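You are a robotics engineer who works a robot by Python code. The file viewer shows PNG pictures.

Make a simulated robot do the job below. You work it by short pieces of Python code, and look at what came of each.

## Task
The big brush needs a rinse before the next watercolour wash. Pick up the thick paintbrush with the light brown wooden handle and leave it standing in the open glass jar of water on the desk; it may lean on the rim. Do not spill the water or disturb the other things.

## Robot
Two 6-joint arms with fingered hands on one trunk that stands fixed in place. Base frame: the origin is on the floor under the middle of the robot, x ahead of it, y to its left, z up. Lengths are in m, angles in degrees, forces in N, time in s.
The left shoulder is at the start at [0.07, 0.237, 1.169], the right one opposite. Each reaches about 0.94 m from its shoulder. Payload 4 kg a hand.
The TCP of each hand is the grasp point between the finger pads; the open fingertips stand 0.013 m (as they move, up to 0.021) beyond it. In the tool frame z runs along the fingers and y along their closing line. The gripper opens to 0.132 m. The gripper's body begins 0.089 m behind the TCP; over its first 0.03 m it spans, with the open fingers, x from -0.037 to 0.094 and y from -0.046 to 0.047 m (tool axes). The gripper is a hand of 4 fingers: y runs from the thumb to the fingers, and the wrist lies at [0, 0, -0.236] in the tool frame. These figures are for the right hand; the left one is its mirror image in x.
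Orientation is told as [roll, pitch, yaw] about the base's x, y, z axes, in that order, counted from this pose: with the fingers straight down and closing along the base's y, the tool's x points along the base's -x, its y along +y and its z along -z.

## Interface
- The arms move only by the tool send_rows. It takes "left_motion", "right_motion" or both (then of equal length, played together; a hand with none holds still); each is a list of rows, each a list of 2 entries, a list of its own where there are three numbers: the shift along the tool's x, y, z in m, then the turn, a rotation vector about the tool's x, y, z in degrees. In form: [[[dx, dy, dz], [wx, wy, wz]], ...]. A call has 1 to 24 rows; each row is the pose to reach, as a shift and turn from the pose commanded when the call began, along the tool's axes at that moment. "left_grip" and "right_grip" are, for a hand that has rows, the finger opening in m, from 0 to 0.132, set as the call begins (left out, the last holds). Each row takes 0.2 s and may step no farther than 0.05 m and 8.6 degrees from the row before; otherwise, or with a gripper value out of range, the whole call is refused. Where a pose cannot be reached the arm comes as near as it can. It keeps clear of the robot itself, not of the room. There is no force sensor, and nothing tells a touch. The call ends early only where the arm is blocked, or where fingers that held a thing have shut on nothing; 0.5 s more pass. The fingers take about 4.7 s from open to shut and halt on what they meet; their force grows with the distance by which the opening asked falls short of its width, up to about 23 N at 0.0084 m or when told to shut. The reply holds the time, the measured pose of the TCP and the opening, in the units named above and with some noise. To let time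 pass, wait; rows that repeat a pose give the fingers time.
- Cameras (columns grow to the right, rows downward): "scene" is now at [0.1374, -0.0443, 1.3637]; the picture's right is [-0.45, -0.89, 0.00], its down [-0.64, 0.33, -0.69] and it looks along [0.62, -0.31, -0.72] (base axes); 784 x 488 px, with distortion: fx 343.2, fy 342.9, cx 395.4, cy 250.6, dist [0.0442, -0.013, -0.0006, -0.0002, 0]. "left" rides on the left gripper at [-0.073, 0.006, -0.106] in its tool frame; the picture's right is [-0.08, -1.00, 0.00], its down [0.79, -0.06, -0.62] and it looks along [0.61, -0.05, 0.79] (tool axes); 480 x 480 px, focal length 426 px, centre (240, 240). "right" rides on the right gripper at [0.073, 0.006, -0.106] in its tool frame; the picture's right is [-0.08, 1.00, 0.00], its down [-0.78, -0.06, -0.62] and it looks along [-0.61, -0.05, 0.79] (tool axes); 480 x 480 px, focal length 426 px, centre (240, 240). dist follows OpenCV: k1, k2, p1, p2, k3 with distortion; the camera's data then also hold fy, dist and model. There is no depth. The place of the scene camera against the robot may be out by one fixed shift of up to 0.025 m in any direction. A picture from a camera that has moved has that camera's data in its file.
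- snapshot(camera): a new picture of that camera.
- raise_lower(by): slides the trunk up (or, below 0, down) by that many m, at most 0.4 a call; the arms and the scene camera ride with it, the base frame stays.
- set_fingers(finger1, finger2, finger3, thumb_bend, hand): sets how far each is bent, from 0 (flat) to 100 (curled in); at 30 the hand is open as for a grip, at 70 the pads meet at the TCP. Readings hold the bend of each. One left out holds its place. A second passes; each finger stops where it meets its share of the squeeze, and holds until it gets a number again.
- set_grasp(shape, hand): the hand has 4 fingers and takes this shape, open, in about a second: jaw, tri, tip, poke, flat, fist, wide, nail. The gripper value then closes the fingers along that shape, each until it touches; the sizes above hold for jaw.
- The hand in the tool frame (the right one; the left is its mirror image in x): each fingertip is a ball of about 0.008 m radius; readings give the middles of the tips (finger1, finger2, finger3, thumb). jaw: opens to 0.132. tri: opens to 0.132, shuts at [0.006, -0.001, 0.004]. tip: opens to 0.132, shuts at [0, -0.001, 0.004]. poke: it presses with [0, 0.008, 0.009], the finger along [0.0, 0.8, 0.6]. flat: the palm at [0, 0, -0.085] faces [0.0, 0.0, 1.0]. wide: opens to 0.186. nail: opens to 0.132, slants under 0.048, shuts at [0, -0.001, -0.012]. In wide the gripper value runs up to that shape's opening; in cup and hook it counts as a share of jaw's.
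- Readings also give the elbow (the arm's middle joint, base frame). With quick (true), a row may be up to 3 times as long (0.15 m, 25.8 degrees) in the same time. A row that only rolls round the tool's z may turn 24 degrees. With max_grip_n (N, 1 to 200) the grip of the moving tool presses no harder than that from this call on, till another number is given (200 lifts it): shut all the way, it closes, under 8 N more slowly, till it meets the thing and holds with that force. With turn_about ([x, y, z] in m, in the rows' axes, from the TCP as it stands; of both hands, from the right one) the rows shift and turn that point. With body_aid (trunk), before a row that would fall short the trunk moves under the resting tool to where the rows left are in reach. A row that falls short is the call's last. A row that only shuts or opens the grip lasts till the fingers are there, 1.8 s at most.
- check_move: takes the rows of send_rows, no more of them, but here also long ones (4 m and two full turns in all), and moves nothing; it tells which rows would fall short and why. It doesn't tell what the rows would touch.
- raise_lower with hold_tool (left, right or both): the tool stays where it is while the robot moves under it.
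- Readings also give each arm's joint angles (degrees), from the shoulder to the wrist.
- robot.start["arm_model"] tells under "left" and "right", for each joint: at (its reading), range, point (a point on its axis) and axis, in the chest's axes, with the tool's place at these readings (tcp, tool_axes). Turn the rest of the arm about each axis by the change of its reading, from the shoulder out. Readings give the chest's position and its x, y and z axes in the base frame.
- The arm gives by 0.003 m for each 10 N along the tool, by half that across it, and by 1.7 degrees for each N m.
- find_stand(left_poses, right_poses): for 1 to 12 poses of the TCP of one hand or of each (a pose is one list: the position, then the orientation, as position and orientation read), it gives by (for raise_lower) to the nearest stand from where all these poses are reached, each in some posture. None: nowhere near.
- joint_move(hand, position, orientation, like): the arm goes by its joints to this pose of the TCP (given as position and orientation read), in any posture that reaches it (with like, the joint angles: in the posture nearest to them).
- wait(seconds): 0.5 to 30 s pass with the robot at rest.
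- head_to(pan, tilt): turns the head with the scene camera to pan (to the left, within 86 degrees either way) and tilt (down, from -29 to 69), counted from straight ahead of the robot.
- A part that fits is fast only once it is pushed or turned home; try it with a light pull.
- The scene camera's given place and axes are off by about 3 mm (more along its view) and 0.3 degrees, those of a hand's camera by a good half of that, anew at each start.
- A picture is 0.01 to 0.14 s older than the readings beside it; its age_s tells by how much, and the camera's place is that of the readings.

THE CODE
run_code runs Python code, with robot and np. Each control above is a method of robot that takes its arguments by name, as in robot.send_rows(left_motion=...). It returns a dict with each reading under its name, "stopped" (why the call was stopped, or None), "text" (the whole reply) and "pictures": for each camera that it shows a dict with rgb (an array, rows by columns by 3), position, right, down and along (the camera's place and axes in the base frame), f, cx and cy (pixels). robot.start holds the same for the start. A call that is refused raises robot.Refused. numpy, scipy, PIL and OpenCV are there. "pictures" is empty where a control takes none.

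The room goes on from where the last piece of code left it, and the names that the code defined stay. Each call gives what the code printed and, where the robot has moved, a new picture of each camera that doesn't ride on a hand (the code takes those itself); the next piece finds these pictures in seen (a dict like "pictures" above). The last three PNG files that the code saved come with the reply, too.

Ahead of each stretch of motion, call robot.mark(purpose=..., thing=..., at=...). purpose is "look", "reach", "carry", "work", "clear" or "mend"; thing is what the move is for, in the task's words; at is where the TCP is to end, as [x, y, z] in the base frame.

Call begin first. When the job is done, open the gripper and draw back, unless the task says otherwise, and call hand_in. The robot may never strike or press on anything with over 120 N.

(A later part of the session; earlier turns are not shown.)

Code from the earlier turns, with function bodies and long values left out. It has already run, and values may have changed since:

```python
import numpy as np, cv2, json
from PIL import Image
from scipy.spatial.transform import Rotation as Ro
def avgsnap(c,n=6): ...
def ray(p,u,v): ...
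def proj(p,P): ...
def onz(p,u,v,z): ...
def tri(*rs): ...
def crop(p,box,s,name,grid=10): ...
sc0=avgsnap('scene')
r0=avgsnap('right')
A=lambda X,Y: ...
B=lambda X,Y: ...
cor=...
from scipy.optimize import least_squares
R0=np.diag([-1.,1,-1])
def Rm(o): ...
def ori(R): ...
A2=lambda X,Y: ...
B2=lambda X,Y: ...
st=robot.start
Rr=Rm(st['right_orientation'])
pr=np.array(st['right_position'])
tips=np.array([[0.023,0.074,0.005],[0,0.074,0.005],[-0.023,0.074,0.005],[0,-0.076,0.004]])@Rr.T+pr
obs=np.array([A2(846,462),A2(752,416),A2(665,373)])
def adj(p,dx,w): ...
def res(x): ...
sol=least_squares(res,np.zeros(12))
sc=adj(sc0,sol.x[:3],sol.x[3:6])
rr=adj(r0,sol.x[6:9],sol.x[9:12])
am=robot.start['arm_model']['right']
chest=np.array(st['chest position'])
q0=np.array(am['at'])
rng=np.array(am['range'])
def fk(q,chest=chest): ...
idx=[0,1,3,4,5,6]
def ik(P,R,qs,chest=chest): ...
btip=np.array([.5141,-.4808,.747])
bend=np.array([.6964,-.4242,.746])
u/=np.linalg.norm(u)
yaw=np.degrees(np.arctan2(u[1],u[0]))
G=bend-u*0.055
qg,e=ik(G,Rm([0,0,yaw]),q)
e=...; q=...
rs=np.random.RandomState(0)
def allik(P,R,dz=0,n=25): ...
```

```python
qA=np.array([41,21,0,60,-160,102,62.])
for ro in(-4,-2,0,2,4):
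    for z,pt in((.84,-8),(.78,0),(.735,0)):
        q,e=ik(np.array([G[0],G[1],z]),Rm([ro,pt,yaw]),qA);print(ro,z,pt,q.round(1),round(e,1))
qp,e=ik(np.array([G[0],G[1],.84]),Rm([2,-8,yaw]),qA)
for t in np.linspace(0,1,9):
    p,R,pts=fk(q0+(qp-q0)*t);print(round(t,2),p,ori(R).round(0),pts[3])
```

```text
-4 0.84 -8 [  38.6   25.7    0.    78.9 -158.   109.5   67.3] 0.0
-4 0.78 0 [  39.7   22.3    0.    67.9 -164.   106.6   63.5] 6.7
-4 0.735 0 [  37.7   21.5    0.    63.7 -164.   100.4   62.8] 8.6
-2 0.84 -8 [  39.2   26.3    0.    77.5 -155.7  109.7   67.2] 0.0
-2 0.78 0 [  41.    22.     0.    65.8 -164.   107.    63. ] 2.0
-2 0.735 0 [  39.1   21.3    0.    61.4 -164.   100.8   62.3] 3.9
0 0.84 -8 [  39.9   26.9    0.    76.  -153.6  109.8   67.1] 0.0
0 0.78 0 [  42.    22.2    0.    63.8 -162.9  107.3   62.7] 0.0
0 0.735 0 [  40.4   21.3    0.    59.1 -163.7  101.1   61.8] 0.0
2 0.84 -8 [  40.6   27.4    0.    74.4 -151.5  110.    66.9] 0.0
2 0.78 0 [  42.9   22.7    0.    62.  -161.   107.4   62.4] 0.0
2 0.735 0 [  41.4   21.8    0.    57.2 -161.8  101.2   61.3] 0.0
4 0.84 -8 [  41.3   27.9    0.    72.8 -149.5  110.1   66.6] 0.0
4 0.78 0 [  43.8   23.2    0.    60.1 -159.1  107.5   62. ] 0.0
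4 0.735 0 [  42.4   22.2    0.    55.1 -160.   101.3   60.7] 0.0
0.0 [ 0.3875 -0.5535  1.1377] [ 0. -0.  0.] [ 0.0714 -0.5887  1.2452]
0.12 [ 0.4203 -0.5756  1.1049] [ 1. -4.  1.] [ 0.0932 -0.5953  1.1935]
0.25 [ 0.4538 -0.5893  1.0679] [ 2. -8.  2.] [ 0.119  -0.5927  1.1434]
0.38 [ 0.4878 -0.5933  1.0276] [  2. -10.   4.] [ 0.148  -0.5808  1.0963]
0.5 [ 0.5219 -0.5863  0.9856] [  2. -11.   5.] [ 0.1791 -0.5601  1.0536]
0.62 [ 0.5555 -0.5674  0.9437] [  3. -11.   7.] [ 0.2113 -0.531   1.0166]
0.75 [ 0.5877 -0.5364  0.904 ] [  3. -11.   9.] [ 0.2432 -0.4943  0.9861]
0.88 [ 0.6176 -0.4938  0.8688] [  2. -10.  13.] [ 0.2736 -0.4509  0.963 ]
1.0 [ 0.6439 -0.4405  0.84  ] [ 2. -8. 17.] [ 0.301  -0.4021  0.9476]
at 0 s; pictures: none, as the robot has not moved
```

```python
def show(r):
    print(r['stopped'],{k:r[k] for k in r if k.startswith('right_') or k in('time_s','chest position')})
robot.mark(purpose="reach",thing="thick paintbrush with the light brown wooden handle",at=[float(G[0]),float(G[1]),0.84])
r=robot.set_grasp(shape='nail',hand='right');show(r)
r=robot.joint_move(hand='right',position=[float(G[0]),float(G[1]),0.84],orientation=[1.5,-8,float(yaw)],like=[float(x) for x in qp]);show(r);print(r['text'])
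last=r
r1=avgsnap('right');sc1=avgsnap('scene')
crop(r1,(0,0,480,480),2,'a.png',20)
```

```text
None {'time_s': 0.9, 'right_position': [0.3886, -0.5532, 1.1379], 'right_orientation': [0.0, -0.1, 0.0], 'right_gripper_width': 0.1318, 'right_shape': 'nail', 'right_bend': [4.0, 30.0, 4.0, 25.0], 'right_fingertips': [[0.0235, 0.1001, -0.0095], [0.0, 0.0743, 0.0043], [-0.0229, 0.1, -0.0103], [0.0004, -0.0758, 0.004]], 'right_joint angles': [23.3, 101.2, 0.0, 101.2, -74.4, 110.7, 101.8], 'right_elbow': [0.0696, -0.5894, 1.2459], 'chest position': [0.0006, -0.0004, 1.1686]}
None {'time_s': 5.0, 'right_position': [0.6442, -0.4398, 0.8381], 'right_orientation': [1.7, -8.2, 17.1], 'right_gripper_width': 0.1317, 'right_shape': 'nail', 'right_bend': [0.0, 30.0, 0.0, 30.0], 'right_fingertips': [[0.023, 0.1032, -0.013], [0.0, 0.0743, 0.0043], [-0.0232, 0.1029, -0.0134], [0.0004, -0.0758, 0.004]], 'right_joint angles': [40.3, 27.4, 0.0, 74.7, -151.7, 109.6, 67.1], 'right_elbow': [0.3014, -0.4014, 0.9472], 'chest position': [0.0007, -0.0004, 1.1688]}
time_s: 5.0
left_position: [0.4364, 0.3705, 1.0337]
left_orientation: [-0.1, 0.1, -0.1]
left_gripper_width: 0.1316
left_shape: jaw
left_bend: [30.0, 30.0, 30.0, 30.0]
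left_fingertips: [[-0.0232, 0.0738, 0.0048], [-0.0002, 0.0741, 0.0045], [0.0225, 0.074, 0.0044], [-0.0002, -0.0757, 0.0032]]
left_joint angles: [-10.2, 141.0, 0.0, 120.6, -47.4, 57.2, -67.7]
left_elbow: [0.149, 0.4615, 1.4357]
right_position: [0.6442, -0.4398, 0.8381]
right_orientation: [1.7, -8.2, 17.1]
right_gripper_width: 0.1317
right_shape: nail
right_bend: [0.0, 30.0, 0.0, 30.0]
right_fingertips: [[0.023, 0.1032, -0.013], [0.0, 0.0743, 0.0043], [-0.0232, 0.1029, -0.0134], [0.0004, -0.0758, 0.004]]
right_joint angles: [40.3, 27.4, 0.0, 74.7, -151.7, 109.6, 67.1]
right_elbow: [0.3014, -0.4014, 0.9472]
trunk travel left (down, up): [-0.652, 0.288]
chest position: [0.0007, -0.0004, 1.1688]
chest axes: [[1.0, -0.0001, -0.0004], [0.0001, 1.0, 0.0], [0.0004, 0.0, 1.0]]
head pan, tilt: [-27.0, 46.1]
at 5 s; pictures: scene, a.png
```

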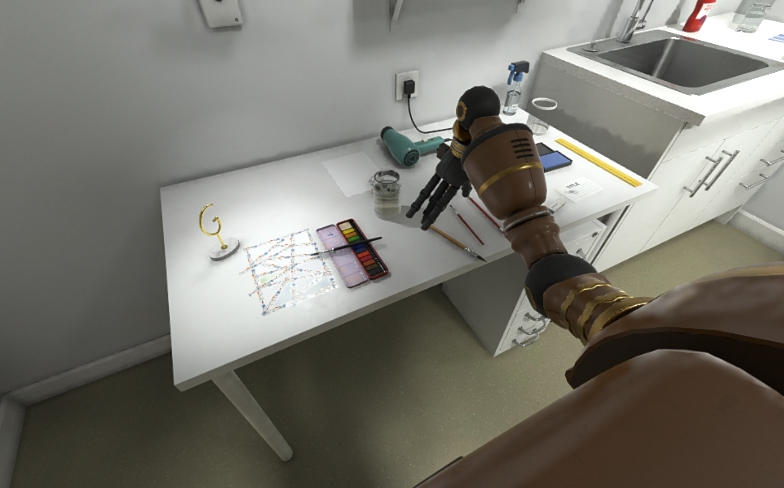

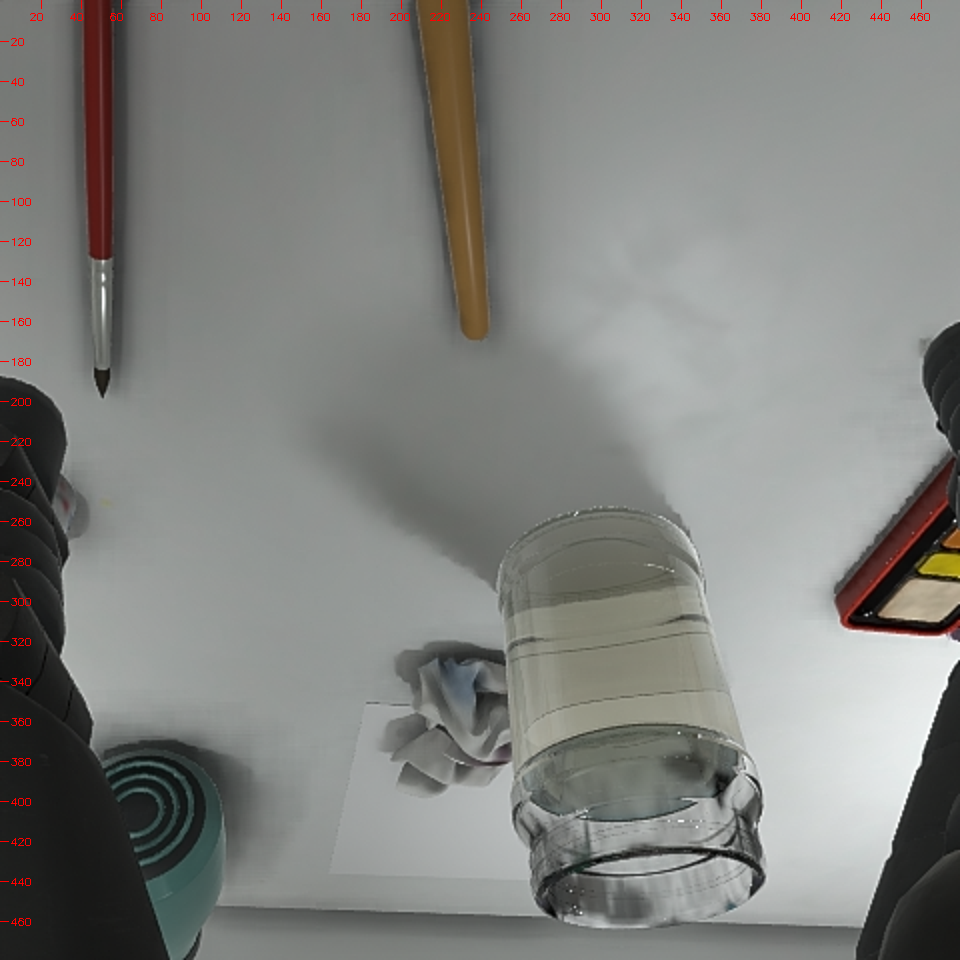

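```python
C=lambda X,Y:(X/2-.5,Y/2-.5)
c1={'bend':C(475,334),'thin_tip':C(102.5,398),'thin_f':C(101,256),'rim':C(649,887)}
cor['paper']=(None,B(613,1107)); c1['paper']=C(367,703)
for k in c1:
    print(k,'hand only',tri(ray(r0,*cor[k][1]),ray(r1,*c1[k])))
    if cor[k][0]: print('   all',tri(ray(sc,*cor[k][0]),ray(rr,*cor[k][1]),ray(r1,*c1[k])))
# handle edges
im=r1['rgb'].astype(float); sat=im[...,0]-im[...,2]
for v in (2,20,40,60,80,100,120,140,158):
    row=sat[v,190:270]; m=np.where(row>25)[0]; a,b=m[0]+190-.5,m[-1]+190+.5
    P=onz(r1,(a+b)/2,v,.746); print(v,a,b,P,(b-a)/r1['f']*((P-r1['position'])@r1['along']))
crop(r1,(230,240,400,480),5,'a.png',10)
```

```text
bend hand only (array([ 0.6854, -0.4289,  0.7571]), [np.float64(0.0013197416364765877), np.float64(0.0013197416364765587)])
   all (array([ 0.6972, -0.4254,  0.7442]), [np.float64(0.0005270525508741771), np.float64(0.0016540782041137294), np.float64(0.002071373706292791)])
thin_tip hand only (array([ 0.7293, -0.5243,  0.7513]), [np.float64(0.0018798660267721728), np.float64(0.0018798660267724406)])
   all (array([ 0.7357, -0.5244,  0.7459]), [np.float64(0.001047364283783863), np.float64(0.0008058446255529174), np.float64(0.001693906484049213)])
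thin_f hand only (array([ 0.6867, -0.5216,  0.7481]), [np.float64(0.00125708728067434), np.float64(0.0012570872806741396)])
   all (array([ 0.6913, -0.5211,  0.7456]), [np.float64(0.00192552927436059), np.float64(0.0006957496256450422), np.float64(0.0021764302287010885)])
rim hand only (array([ 0.7885, -0.3599,  0.8542]), [np.float64(0.001514859817445907), np.float64(0.0015148598174457727)])
   all (array([ 0.7945, -0.3576,  0.8526]), [np.float64(0.000244410329070812), np.float64(0.0014344701863046128), np.float64(0.001252709138768527)])
paper hand only (array([ 0.8873, -0.4314,  0.75  ]), [np.float64(0.00011907463618927249), np.float64(0.00011907463618927083)])
2 207.5 233.5 [ 0.6169 -0.4519  0.746 ] 0.010454948087503912
20 210.5 234.5 [ 0.6233 -0.4498  0.746 ] 0.009928384676929164
40 213.5 236.5 [ 0.631  -0.4471  0.746 ] 0.009829162812968821
60 215.5 237.5 [ 0.6392 -0.4448  0.746 ] 0.009722241055908755
80 218.5 238.5 [ 0.648 -0.442  0.746] 0.009150708285346894
100 221.5 240.5 [ 0.6574 -0.4389  0.746 ] 0.009012056956187703
120 223.5 241.5 [ 0.6676 -0.4359  0.746 ] 0.008861915051079555
140 226.5 242.5 [ 0.6786 -0.4325  0.746 ] 0.008188609079433255
158 229.5 244.5 [ 0.6891 -0.4288  0.746 ] 0.007960611376720602
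at 5 s; pictures: a.png
```

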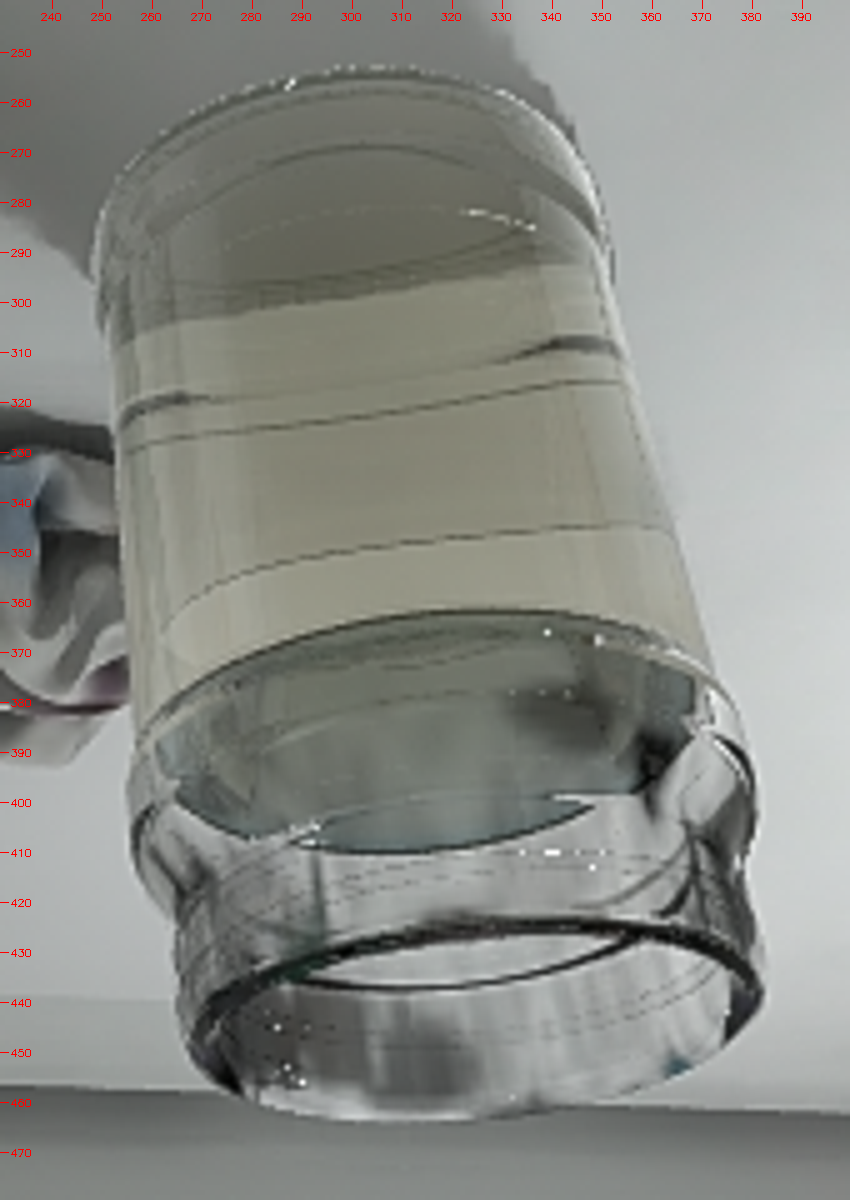

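```python
from scipy.spatial.transform import Slerp
Pc=np.array([G[0],G[1],.84]);Rc=Rm([1.5,-8,yaw])
def torows(poses):
    return [[[float(x) for x in Rc.T@(P-Pc)],[float(x) for x in np.degrees(Ro.from_matrix(Rc.T@R).as_rotvec())]] for P,R in poses]
def line(P,R,n,P0=None,Ra=None,ease=True):
    P0=Pc if P0 is None else P0;Ra=Rc if Ra is None else Ra
    s=Slerp([0,1],Ro.from_matrix([Ra,R]));ts=np.arange(1,n+1)/n
    if ease: ts=.5*ts+.5*(3*ts**2-2*ts**3)
    return [(P0+(np.array(P)-P0)*t,s(min(t,1)).as_matrix()) for t in ts]
def go(poses,**kw):
    global Pc,Rc,last
    last=robot.send_rows(right_motion=torows(poses),**kw)
    Pc,Rc=poses[-1];print('cmd',Pc,ori(Rc).round(1));show(last)
    if last['stopped']: print(last['text'])
    return last
G=np.array([.6475,-.4418,.746])
Rg=Rm([1.0,0,17.5])
print(robot.check_move(right_motion=torows(line([G[0],G[1],.772],Rg,6)+[(np.array([G[0],G[1],.732]),Rg)]))['text'])
```

```text
every row is in reach
right fingertips at the last pose, as now bent (base frame): [[0.595, -0.351, 0.747], [0.625, -0.371, 0.728], [0.639, -0.337, 0.747], [0.67, -0.514, 0.727]]
at 5 s; pictures: scene
```

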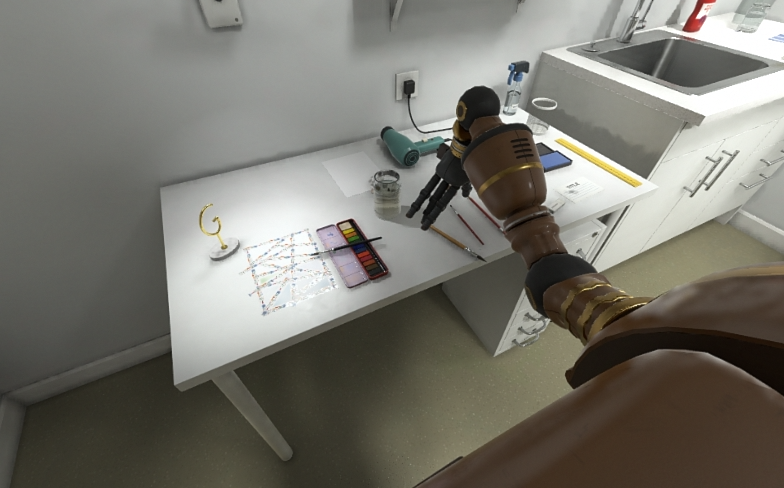

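```python
print('paint box corner',onz(sc,388,272,.745),'black brush end',onz(sc,381,237,.76))
Rg=Rm([1.5,0,17.5])
robot.mark(purpose="reach",thing="thick paintbrush with the light brown wooden handle",at=[float(G[0]),float(G[1]),0.74])
go(line([G[0],G[1],.772],Rg,14),right_grip=0.024)
r2=avgsnap('right');sc2=avgsnap('scene');rd2=robot.snapshot(camera='right');show(rd2)
crop(r2,(0,0,480,480),2,'a.png',20);crop(sc2,(360,160,520,280),8,'b.png');
```

```text
paint box corner [ 0.5927 -0.2613  0.745 ] black brush end [ 0.6903 -0.2904  0.76  ]
cmd [ 0.6475 -0.4418  0.772 ] [ 1.5  0.  17.5]
None {'time_s': 8.2, 'right_position': [0.6483, -0.442, 0.7712], 'right_orientation': [1.6, 0.1, 17.6], 'right_gripper_width': 0.0239, 'right_shape': 'nail', 'right_bend': [4.0, 68.0, 4.0, 51.0], 'right_fingertips': [[0.0229, 0.0991, -0.009], [-0.001, 0.0197, -0.0109], [-0.0227, 0.0981, -0.009], [0.0004, -0.0218, -0.0117]], 'right_joint angles': [43.3, 22.3, 0.0, 59.8, -162.0, 105.6, 61.4], 'right_elbow': [0.3199, -0.3723, 0.9496], 'chest position': [0.0007, -0.0003, 1.1688]}
None {}
at 8 s; pictures: scene, a.png, b.png
```

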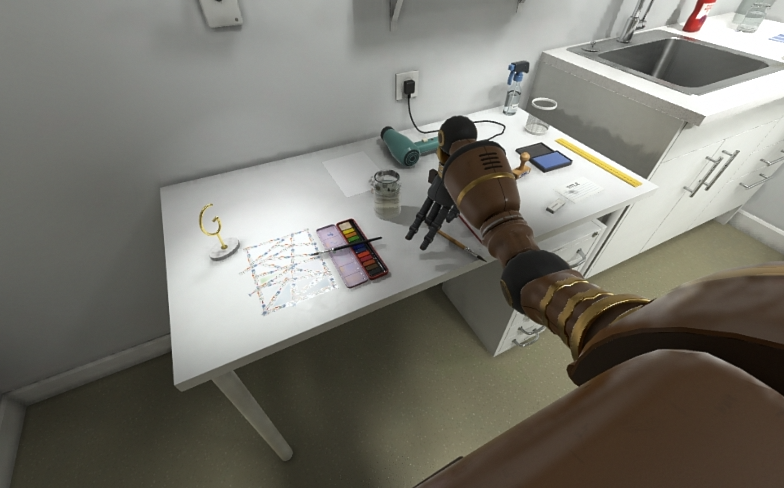

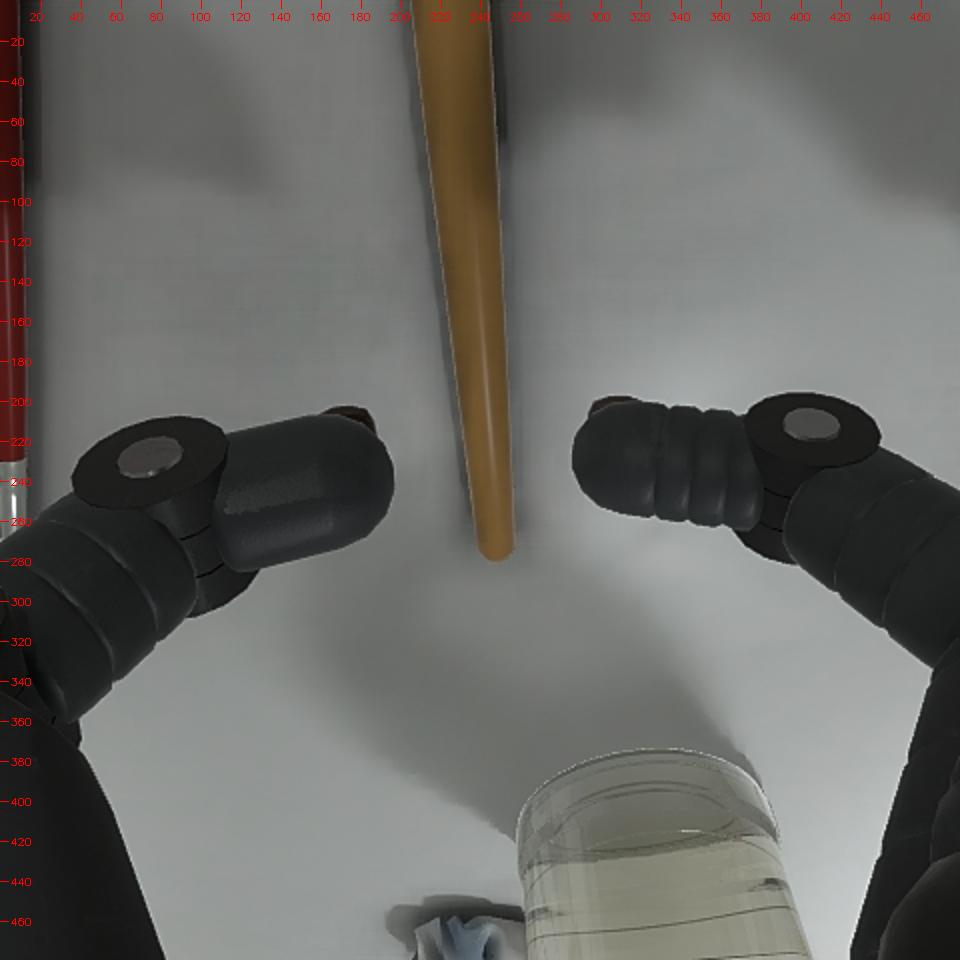

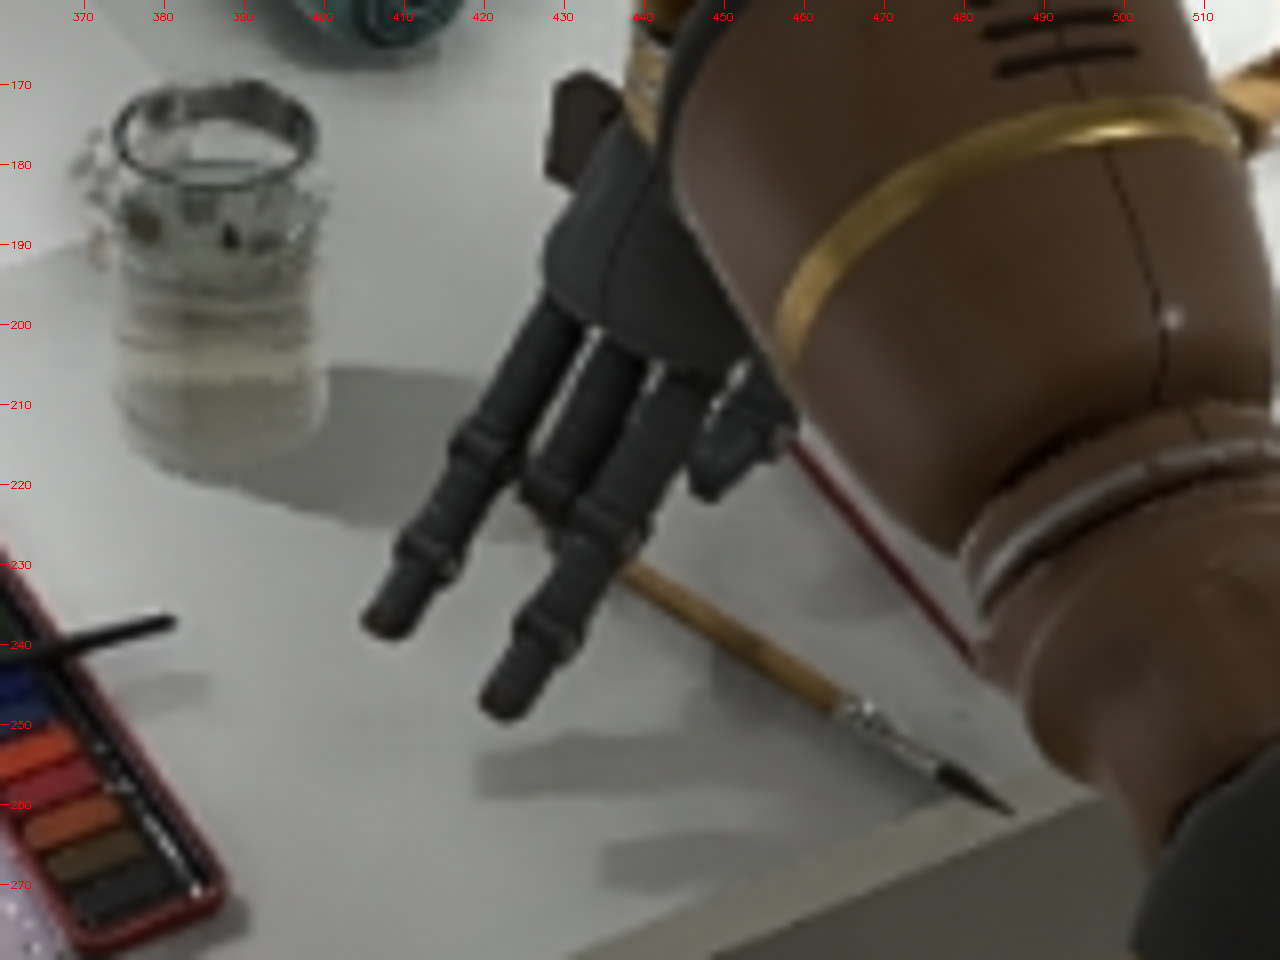

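```python
def tipsw(r): return np.array(r['right_fingertips'])@Rm(r['right_orientation']).T+r['right_position']
t2=tipsw(last); print(proj(sc,t2),A(507,696),A(389,615)); print(proj(r2,t2),C(631,458),C(332,478))
obsv=[]
for k,(a,b) in cor.items():
    if a: obsv.append((k,'s',a))
    obsv.append((k,0,b))
obsv=[o for o in obsv if o[0]!='bend']
# end of handle: far silhouette is the top edge of the end face; use the centre of the end face
obsv+=[('bend','s',A(535,512)),('bend',0,B(668,641)),('bend',1,C(475,327)),('bend',2,C(496,545))]
obsv+=[(k,1,c1[k]) for k in('thin_tip','thin_f','rim','paper')]+[('thin_f',2,C(9,455))]
names=sorted({o[0] for o in obsv}); hc=[r0,r1,r2]; hR=[Rm([0,0,0]),Rm([1.5,-8,yaw]),Rg]
def cams(x):
    cs={'s':adj(sc0,x[:3],x[3:6])}
    for i in range(3): cs[i]=adj(hc[i],hR[i]@x[6:9]+x[12+6*i:15+6*i],hR[i]@x[9:12]+x[15+6*i:18+6*i])
    return cs
def res(x):
    cs=cams(x);X=dict(zip(names,x[30:].reshape(-1,3)));out=[]
    for k,c,uv in obsv: out+=list((proj(cs[c],X[k])[0]-uv)/(.5 if c in('s',0) else 1.5))
    out+=list((proj(cs['s'],tips[:3])-obs).ravel()/1.)
    out+=list((proj(cs['s'],t2[[0,2]])-[A(507,696),A(389,615)]).ravel()/.7)
    out+=list((proj(cs[2],t2[[1,3]])-[C(631,458),C(332,478)]).ravel()/3)
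    out+=list(x[:3]/0.015)+list(x[3:6]/np.radians(.3))+list(x[6:9]/0.002)+list(x[9:12]/np.radians(.2))
    for i in range(3): out+=list(x[12+6*i:15+6*i]/.0007)+list(x[15+6*i:18+6*i]/np.radians(.12))
    out+=[(X['dot'][2]-X['blot'][2])/.0005,(X['dot'][2]-X['paper'][2])/.0007]
    return np.array(out)
X0=[tri(*[ray({'s':sc,0:rr,1:r1,2:r2}[c],*uv) for k2,c,uv in obsv if k2==k])[0] for k in names]
s2=least_squares(res,np.r_[sol.x[:6],np.zeros(24),np.ravel(X0)],x_scale=.001)
print(s2.x[:30],2*s2.cost,len(s2.fun)-len(s2.x));cov=np.sqrt(np.diag(np.linalg.inv(s2.jac.T@s2.jac)))
X=dict(zip(names,s2.x[30:].reshape(-1,3)));cs=cams(s2.x)
for i,k in enumerate(names):print(k,X[k],cov[30+3*i:33+3*i])
im=r2['rgb'].astype(float); sat=im[...,0]-im[...,2]
for v in (2,40,80,120,140,160,200,240,265):
    row=sat[v,195:280]; m=np.where(row>25)[0]; a,b=m[0]+195-.5,m[-1]+195+.5
    P=onz(cs[2],(a+b)/2,v,X['bend'][2]); print(v,a,b,P,(b-a)/r1['f']*((P-r2['position'])@r2['along']),Rg.T@(P-last['right_position']))
```

```text
[[423.2721 246.2064]
 [437.7491 225.1476]
 [409.3117 236.262 ]
 [448.9295 217.7174]] (422.875, 246.5) (408.125, 236.375)
[[639.0638 131.6163]
 [308.9123 234.8118]
 [562.0166 271.0247]
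 [162.4226 241.6977]] (315.0, 228.5) (165.5, 238.5)
[-0.0029  0.0012 -0.0149 -0.0039  0.0051 -0.0045 -0.0014 -0.001   0.0005
  0.0009 -0.0026  0.0008  0.0002 -0.0002  0.0001 -0.0007 -0.0016 -0.0001
 -0.0003  0.0001 -0.0002  0.0002  0.001  -0.0003  0.0002 -0.     -0.0001
  0.     -0.0002  0.0002] 21.90674864173631 47
bend [ 0.6954 -0.428   0.745 ] [0.0019 0.0008 0.0022]
bferr [ 0.5774 -0.4646  0.7477] [0.0016 0.001  0.0024]
bhair [ 0.5423 -0.4755  0.7476] [0.0015 0.001  0.0023]
blot [ 0.906  -0.82    0.7414] [0.0036 0.0024 0.0023]
btip [ 0.5149 -0.4838  0.7482] [0.0014 0.001  0.0023]
dot [ 0.5606 -0.4993  0.7414] [0.0015 0.001  0.0023]
eras [ 0.5805 -0.7535  0.7508] [0.0024 0.0022 0.0035]
knob [ 0.7644 -0.7994  0.8051] [0.004  0.0028 0.0036]
padblue [ 0.8032 -0.8799  0.7557] [0.005  0.0039 0.0047]
padblue2 [ 0.7428 -0.8763  0.7538] [0.0045 0.0038 0.0046]
padc [ 0.8794 -0.8804  0.7469] [0.0058 0.004  0.0049]
paper [ 0.9035 -0.4314  0.7414] [0.0034 0.0013 0.0023]
pen_end [ 0.571  -0.5872  0.7467] [0.0018 0.0012 0.0027]
pen_tip [ 0.7461 -0.5938  0.7461] [0.0028 0.0014 0.003 ]
rim [ 0.7941 -0.3601  0.8531] [0.002  0.0011 0.0016]
tape [ 0.7877 -0.5608  0.7559] [0.003  0.0013 0.0029]
thin_end [ 0.5673 -0.5146  0.7443] [0.0016 0.001  0.0025]
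thin_f [ 0.6919 -0.5236  0.7452] [0.0019 0.0011 0.0022]
thin_tip [ 0.737  -0.5267  0.7459] [0.0024 0.0011 0.0026]
2 205.5 243.5 [ 0.5997 -0.4578  0.745 ] 0.010581413696190927 [ 0.0511 -0.0011  0.0262]
40 209.5 245.5 [ 0.609 -0.455  0.745] 0.010528549290262808 [ 0.0414 -0.0012  0.0262]
80 214.5 247.5 [ 0.6198 -0.4516  0.745 ] 0.010191776745612391 [ 0.03   -0.0013  0.0262]
120 218.5 249.5 [ 0.632  -0.4479  0.745 ] 0.010142969002955967 [ 0.0173 -0.0014  0.0262]
140 221.5 250.5 [ 0.6386 -0.4458  0.745 ] 0.009779861386632593 [ 0.0103 -0.0014  0.0262]
160 224.5 251.5 [ 0.6457 -0.4435  0.745 ] 0.00939402727107654 [ 0.0029 -0.0013  0.0262]
200 229.5 253.5 [ 0.6613 -0.4386  0.745 ] 0.00891597714980319 [-0.0134 -0.0013  0.0262]
240 234.5 255.5 [ 0.6792 -0.433   0.745 ] 0.00836956115260356 [-0.0322 -0.0014  0.0262]
265 237.5 256.5 [ 0.6918 -0.4291  0.745 ] 0.007933958350044762 [-0.0454 -0.0014  0.0262]
at 8 s; pictures: none, as the robot has not moved
```

```python
robot.mark(purpose="reach",thing="thick paintbrush with the light brown wooden handle",at=[float(G[0]),float(G[1]),0.7375])
go([(np.array([G[0],G[1],z]),Rg) for z in(.764,.755,.747,.742,.739,.7375)])
r3=avgsnap('right');sc3=avgsnap('scene')
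crop(r3,(0,0,480,480),2,'a.png',20);crop(sc3,(360,160,520,280),8,'b.png');
```

```text
cmd [ 0.6475 -0.4418  0.7375] [ 1.5  0.  17.5]
None {'time_s': 9.8, 'right_position': [0.6491, -0.4418, 0.7377], 'right_orientation': [1.5, 0.0, 17.5], 'right_gripper_width': 0.0239, 'right_shape': 'nail', 'right_bend': [5.0, 68.0, 5.0, 52.0], 'right_fingertips': [[0.0223, 0.0977, -0.0082], [-0.001, 0.0197, -0.0109], [-0.023, 0.0978, -0.0078], [-0.0001, -0.0224, -0.0132]], 'right_joint angles': [42.5, 21.5, 0.0, 55.7, -162.7, 100.6, 60.6], 'right_elbow': [0.3149, -0.3687, 0.9441], 'chest position': [0.0003, -0.0002, 1.1688]}
at 10 s; pictures: scene, a.png, b.png
```

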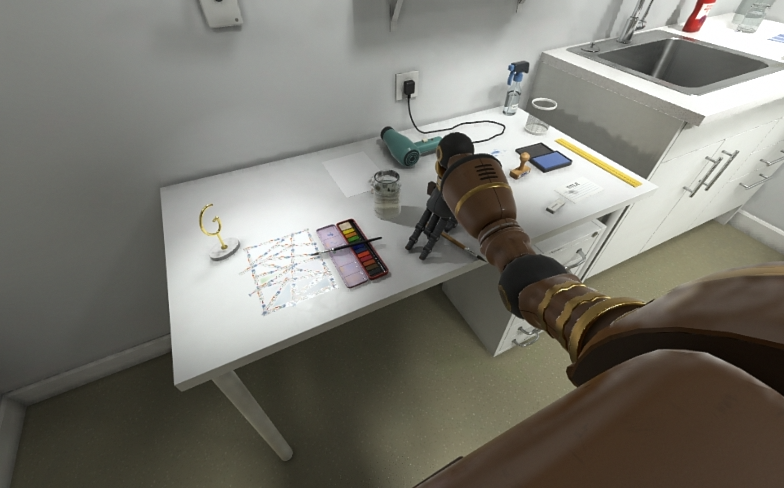

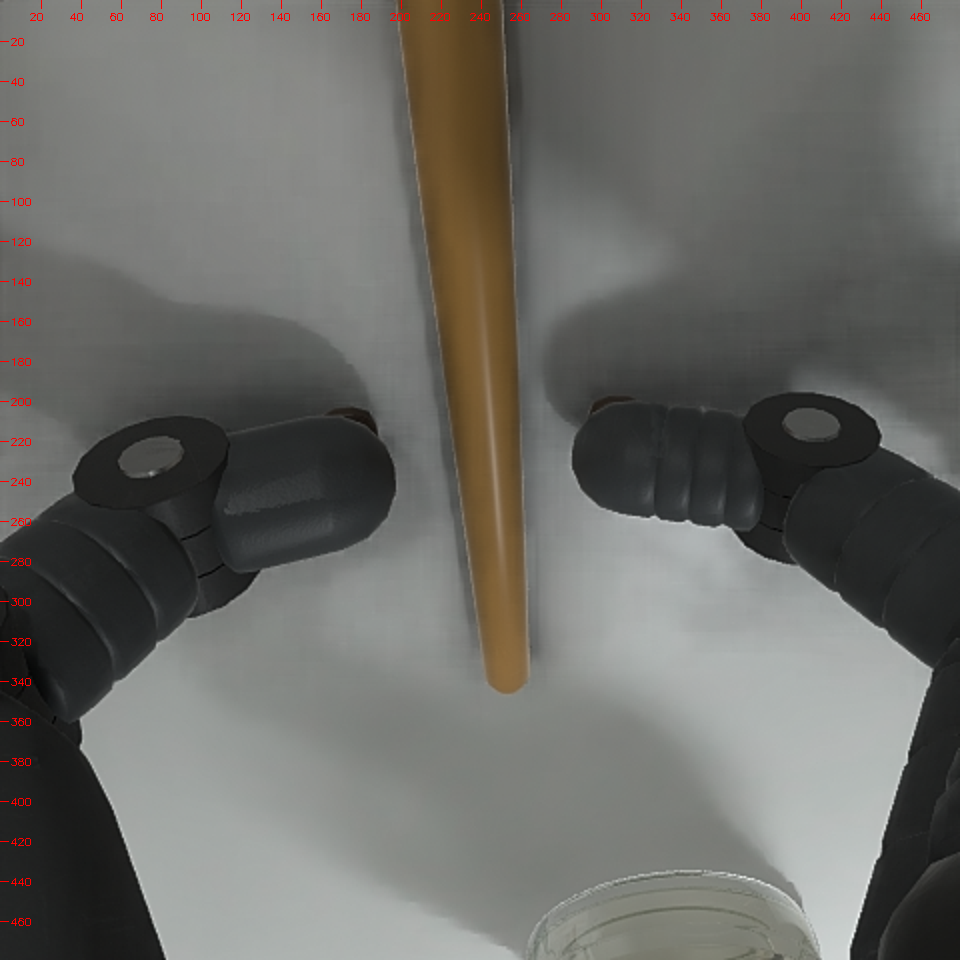

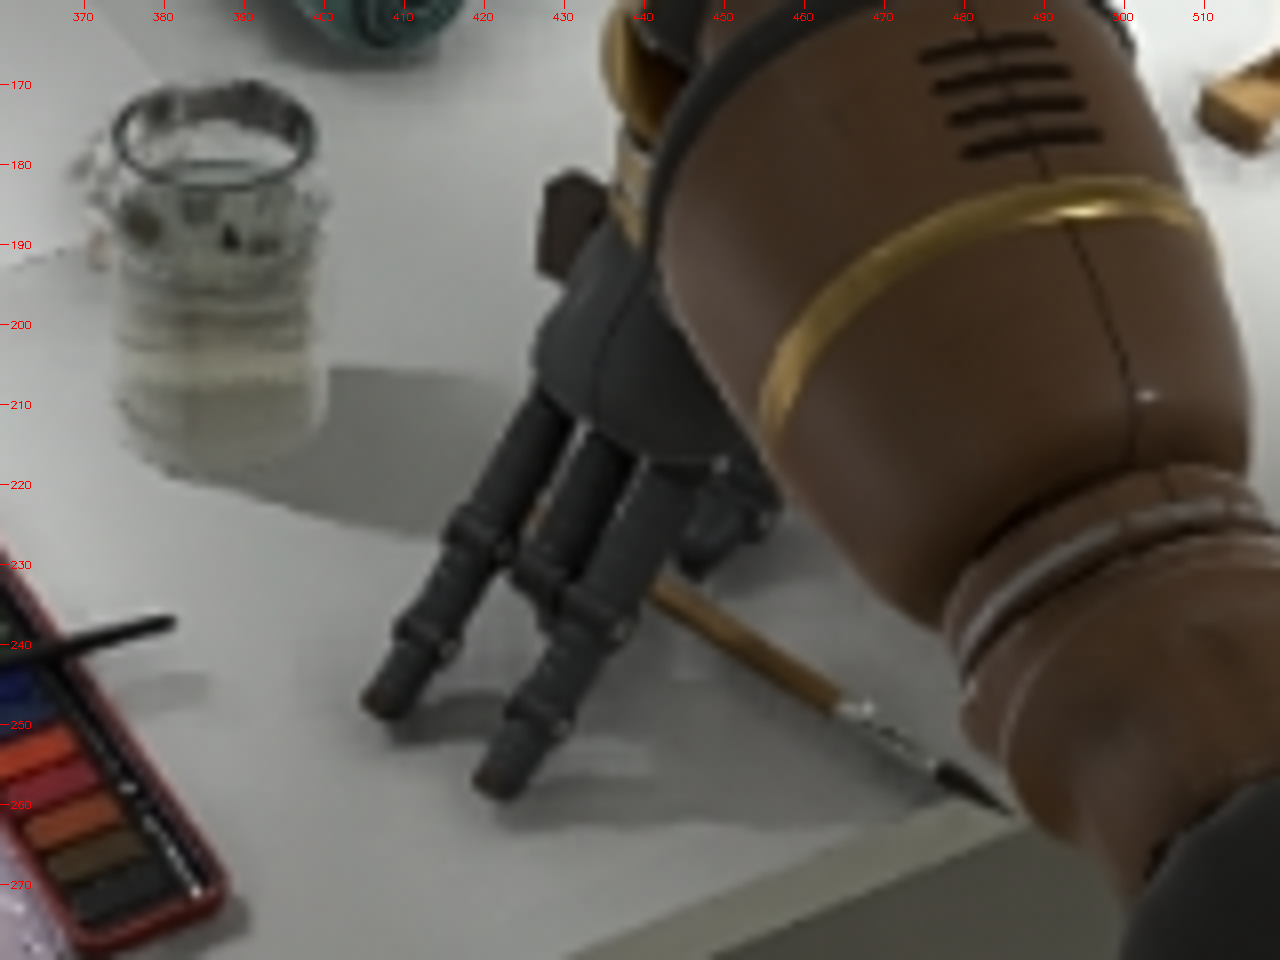

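```python
def hadj(p,R): return adj(p,R@s2.x[6:9],R@s2.x[9:12])
def edges(p,v,lo=180,hi=290):
    im=p['rgb'].astype(float); row=(im[v-1:v+2,lo:hi,0]-im[v-1:v+2,lo:hi,2]).mean(0)
    m=np.where(row>20)[0];a,b=m[0],m[-1]
    return lo+a-(row[a]-20)/(row[a]-row[a-1]),lo+b+(row[b]-20)/(row[b]-row[b+1])
h3=hadj(r3,Rg)
print(tri(ray(cs[2],*C(496,561)),ray(h3,*C(507,693))))
for z in(.741,.743,.745,.747):
    out=[]
    for p in(cs[1],cs[2],h3):
        uv=proj(p,[.648,-.4428,z])[0];a,b=edges(p,int(round(uv[1])))
        out.append((b-a)/425.5*((np.array([.648,-.4428,z])-p['position'])@p['along']))
    print(z,np.array(out)*1000,[onz(p,*uv,z+.004) for p,uv in((cs[1],C(475,340)),(cs[2],C(496,561)),(h3,C(507,693)))])
a=crop(r2,(120,170,360,300),5,'a.png',0);b=crop(r3,(120,170,360,300),5,'a.png',0);Image.fromarray(np.vstack([a,b])).save('a.png')
```

```text
(array([ 0.6937, -0.4283,  0.7518]), [np.float64(0.00038253027962953064), np.float64(0.0003825302796294946)])
0.741 [10.0361 10.0023 10.0766] [array([ 0.6989, -0.4276,  0.745 ]), array([ 0.7   , -0.4269,  0.745 ]), array([ 0.7021, -0.4255,  0.745 ])]
0.743 [9.8435 9.8129 9.8455] [array([ 0.6974, -0.4279,  0.747 ]), array([ 0.6982, -0.4274,  0.747 ]), array([ 0.6996, -0.4262,  0.747 ])]
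0.745 [9.7015 9.6389 9.5352] [array([ 0.696 , -0.4283,  0.749 ]), array([ 0.6964, -0.4279,  0.749 ]), array([ 0.6971, -0.4269,  0.749 ])]
0.747 [9.571  9.4793 9.289 ] [array([ 0.6945, -0.4287,  0.751 ]), array([ 0.6946, -0.4285,  0.751 ]), array([ 0.6946, -0.4276,  0.751 ])]
at 10 s; pictures: a.png
```

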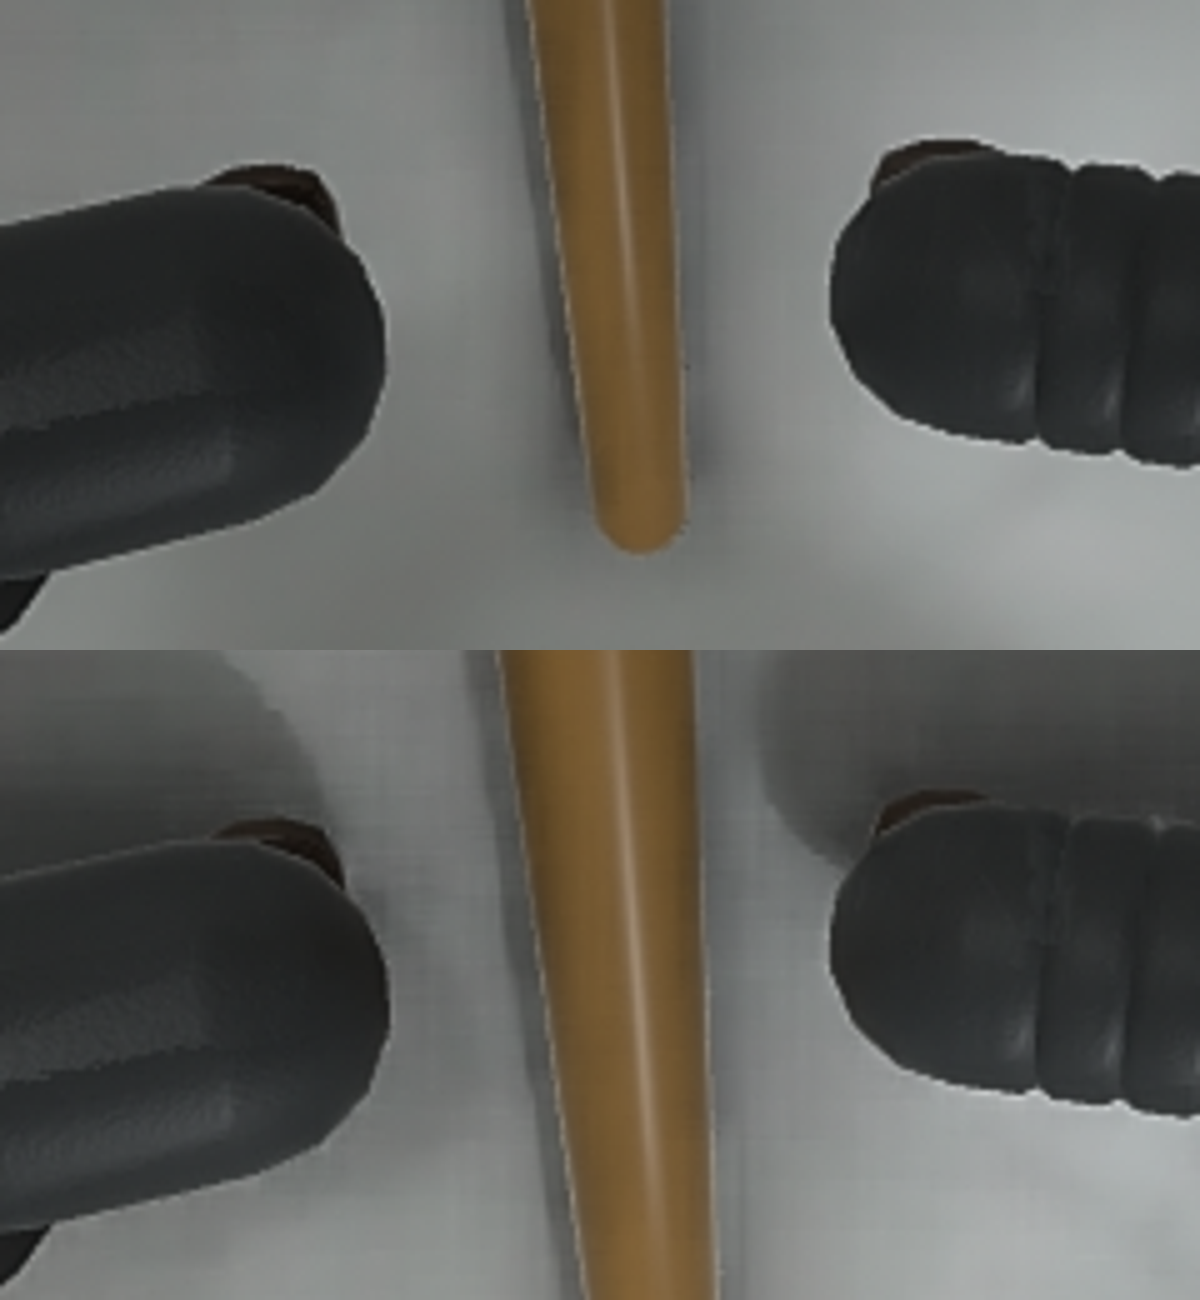

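```python
go([(np.array([G[0],G[1],.7368]),Rg)]*2,right_grip=0.0,max_grip_n=5)
r4=avgsnap('right',3)
crop(r4,(0,0,480,480),2,'a.png',20);
```

```text
cmd [ 0.6475 -0.4418  0.7368] [ 1.5  0.  17.5]
None {'time_s': 11.7, 'right_position': [0.647, -0.4407, 0.7384], 'right_orientation': [2.0, 0.1, 17.6], 'right_gripper_width': 0.0039, 'right_shape': 'nail', 'right_bend': [9.0, 75.0, 9.0, 90.0], 'right_fingertips': [[0.0229, 0.0949, -0.0063], [0.0002, 0.0065, -0.0108], [-0.0226, 0.0952, -0.0055], [-0.0004, -0.0144, -0.0133]], 'right_joint angles': [42.5, 21.5, 0.0, 55.7, -162.3, 100.9, 60.6], 'right_elbow': [0.3149, -0.3687, 0.9441], 'chest position': [0.0003, -0.0001, 1.1688]}
at 12 s; pictures: scene, a.png
```

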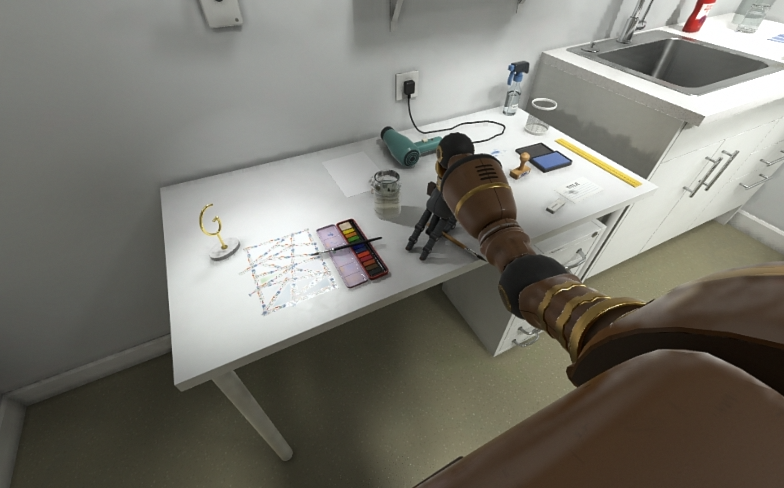

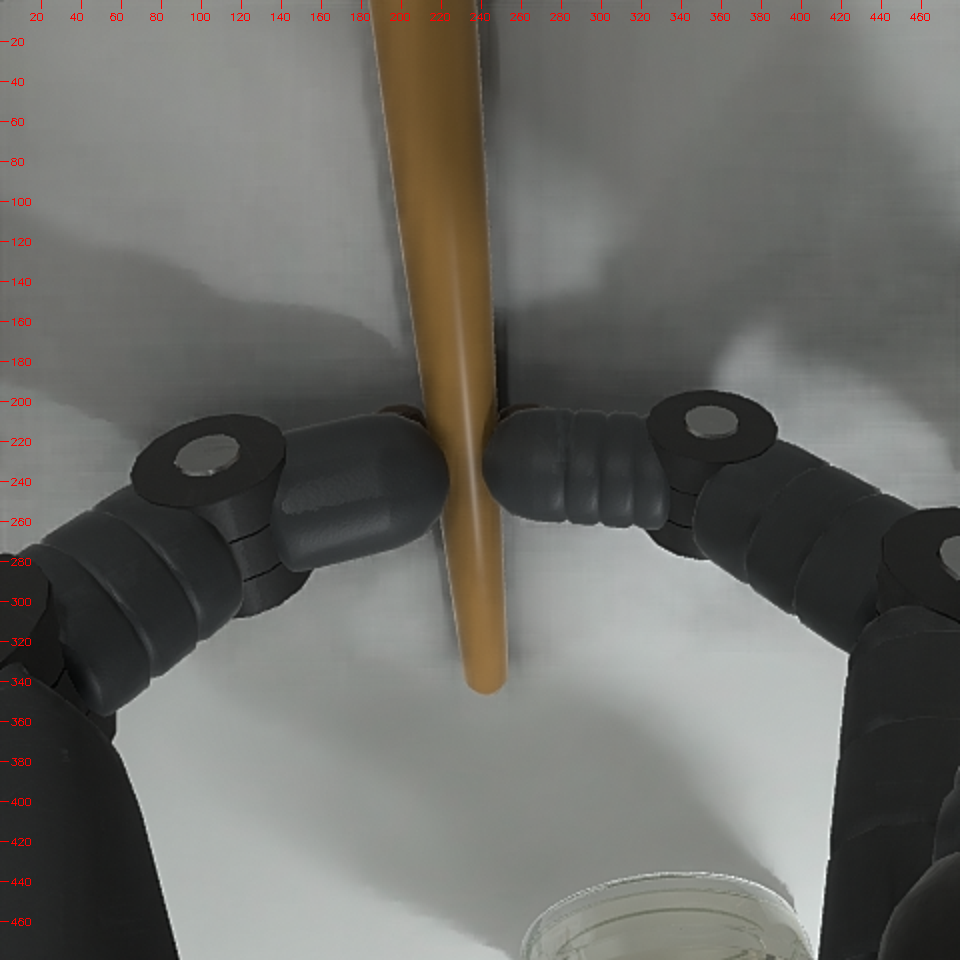

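```python
robot.mark(purpose="carry",thing="thick paintbrush with the light brown wooden handle",at=[float(G[0]),float(G[1]),0.777])
go([(np.array([G[0],G[1],z]),Rg) for z in(.740,.745,.753,.761,.769,.777)])
r5=avgsnap('right',3);sc5=avgsnap('scene')
crop(r5,(0,0,480,480),2,'a.png',20);crop(sc5,(360,160,520,280),8,'b.png');
```

```text
cmd [ 0.6475 -0.4418  0.777 ] [ 1.5  0.  17.5]
None {'time_s': 13.4, 'right_position': [0.648, -0.4419, 0.7776], 'right_orientation': [1.5, 0.0, 17.6], 'right_gripper_width': 0.0018, 'right_shape': 'nail', 'right_bend': [22.0, 75.0, 23.0, 90.0], 'right_fingertips': [[0.0227, 0.0828, 0.0006], [0.0002, 0.0065, -0.0108], [-0.0231, 0.0817, 0.0012], [-0.0004, -0.0144, -0.0133]], 'right_joint angles': [43.5, 22.5, 0.0, 60.4, -161.8, 106.3, 61.5], 'right_elbow': [0.3236, -0.3746, 0.9505], 'chest position': [0.0006, -0.0004, 1.1688]}
at 13 s; pictures: scene, a.png, b.png
```

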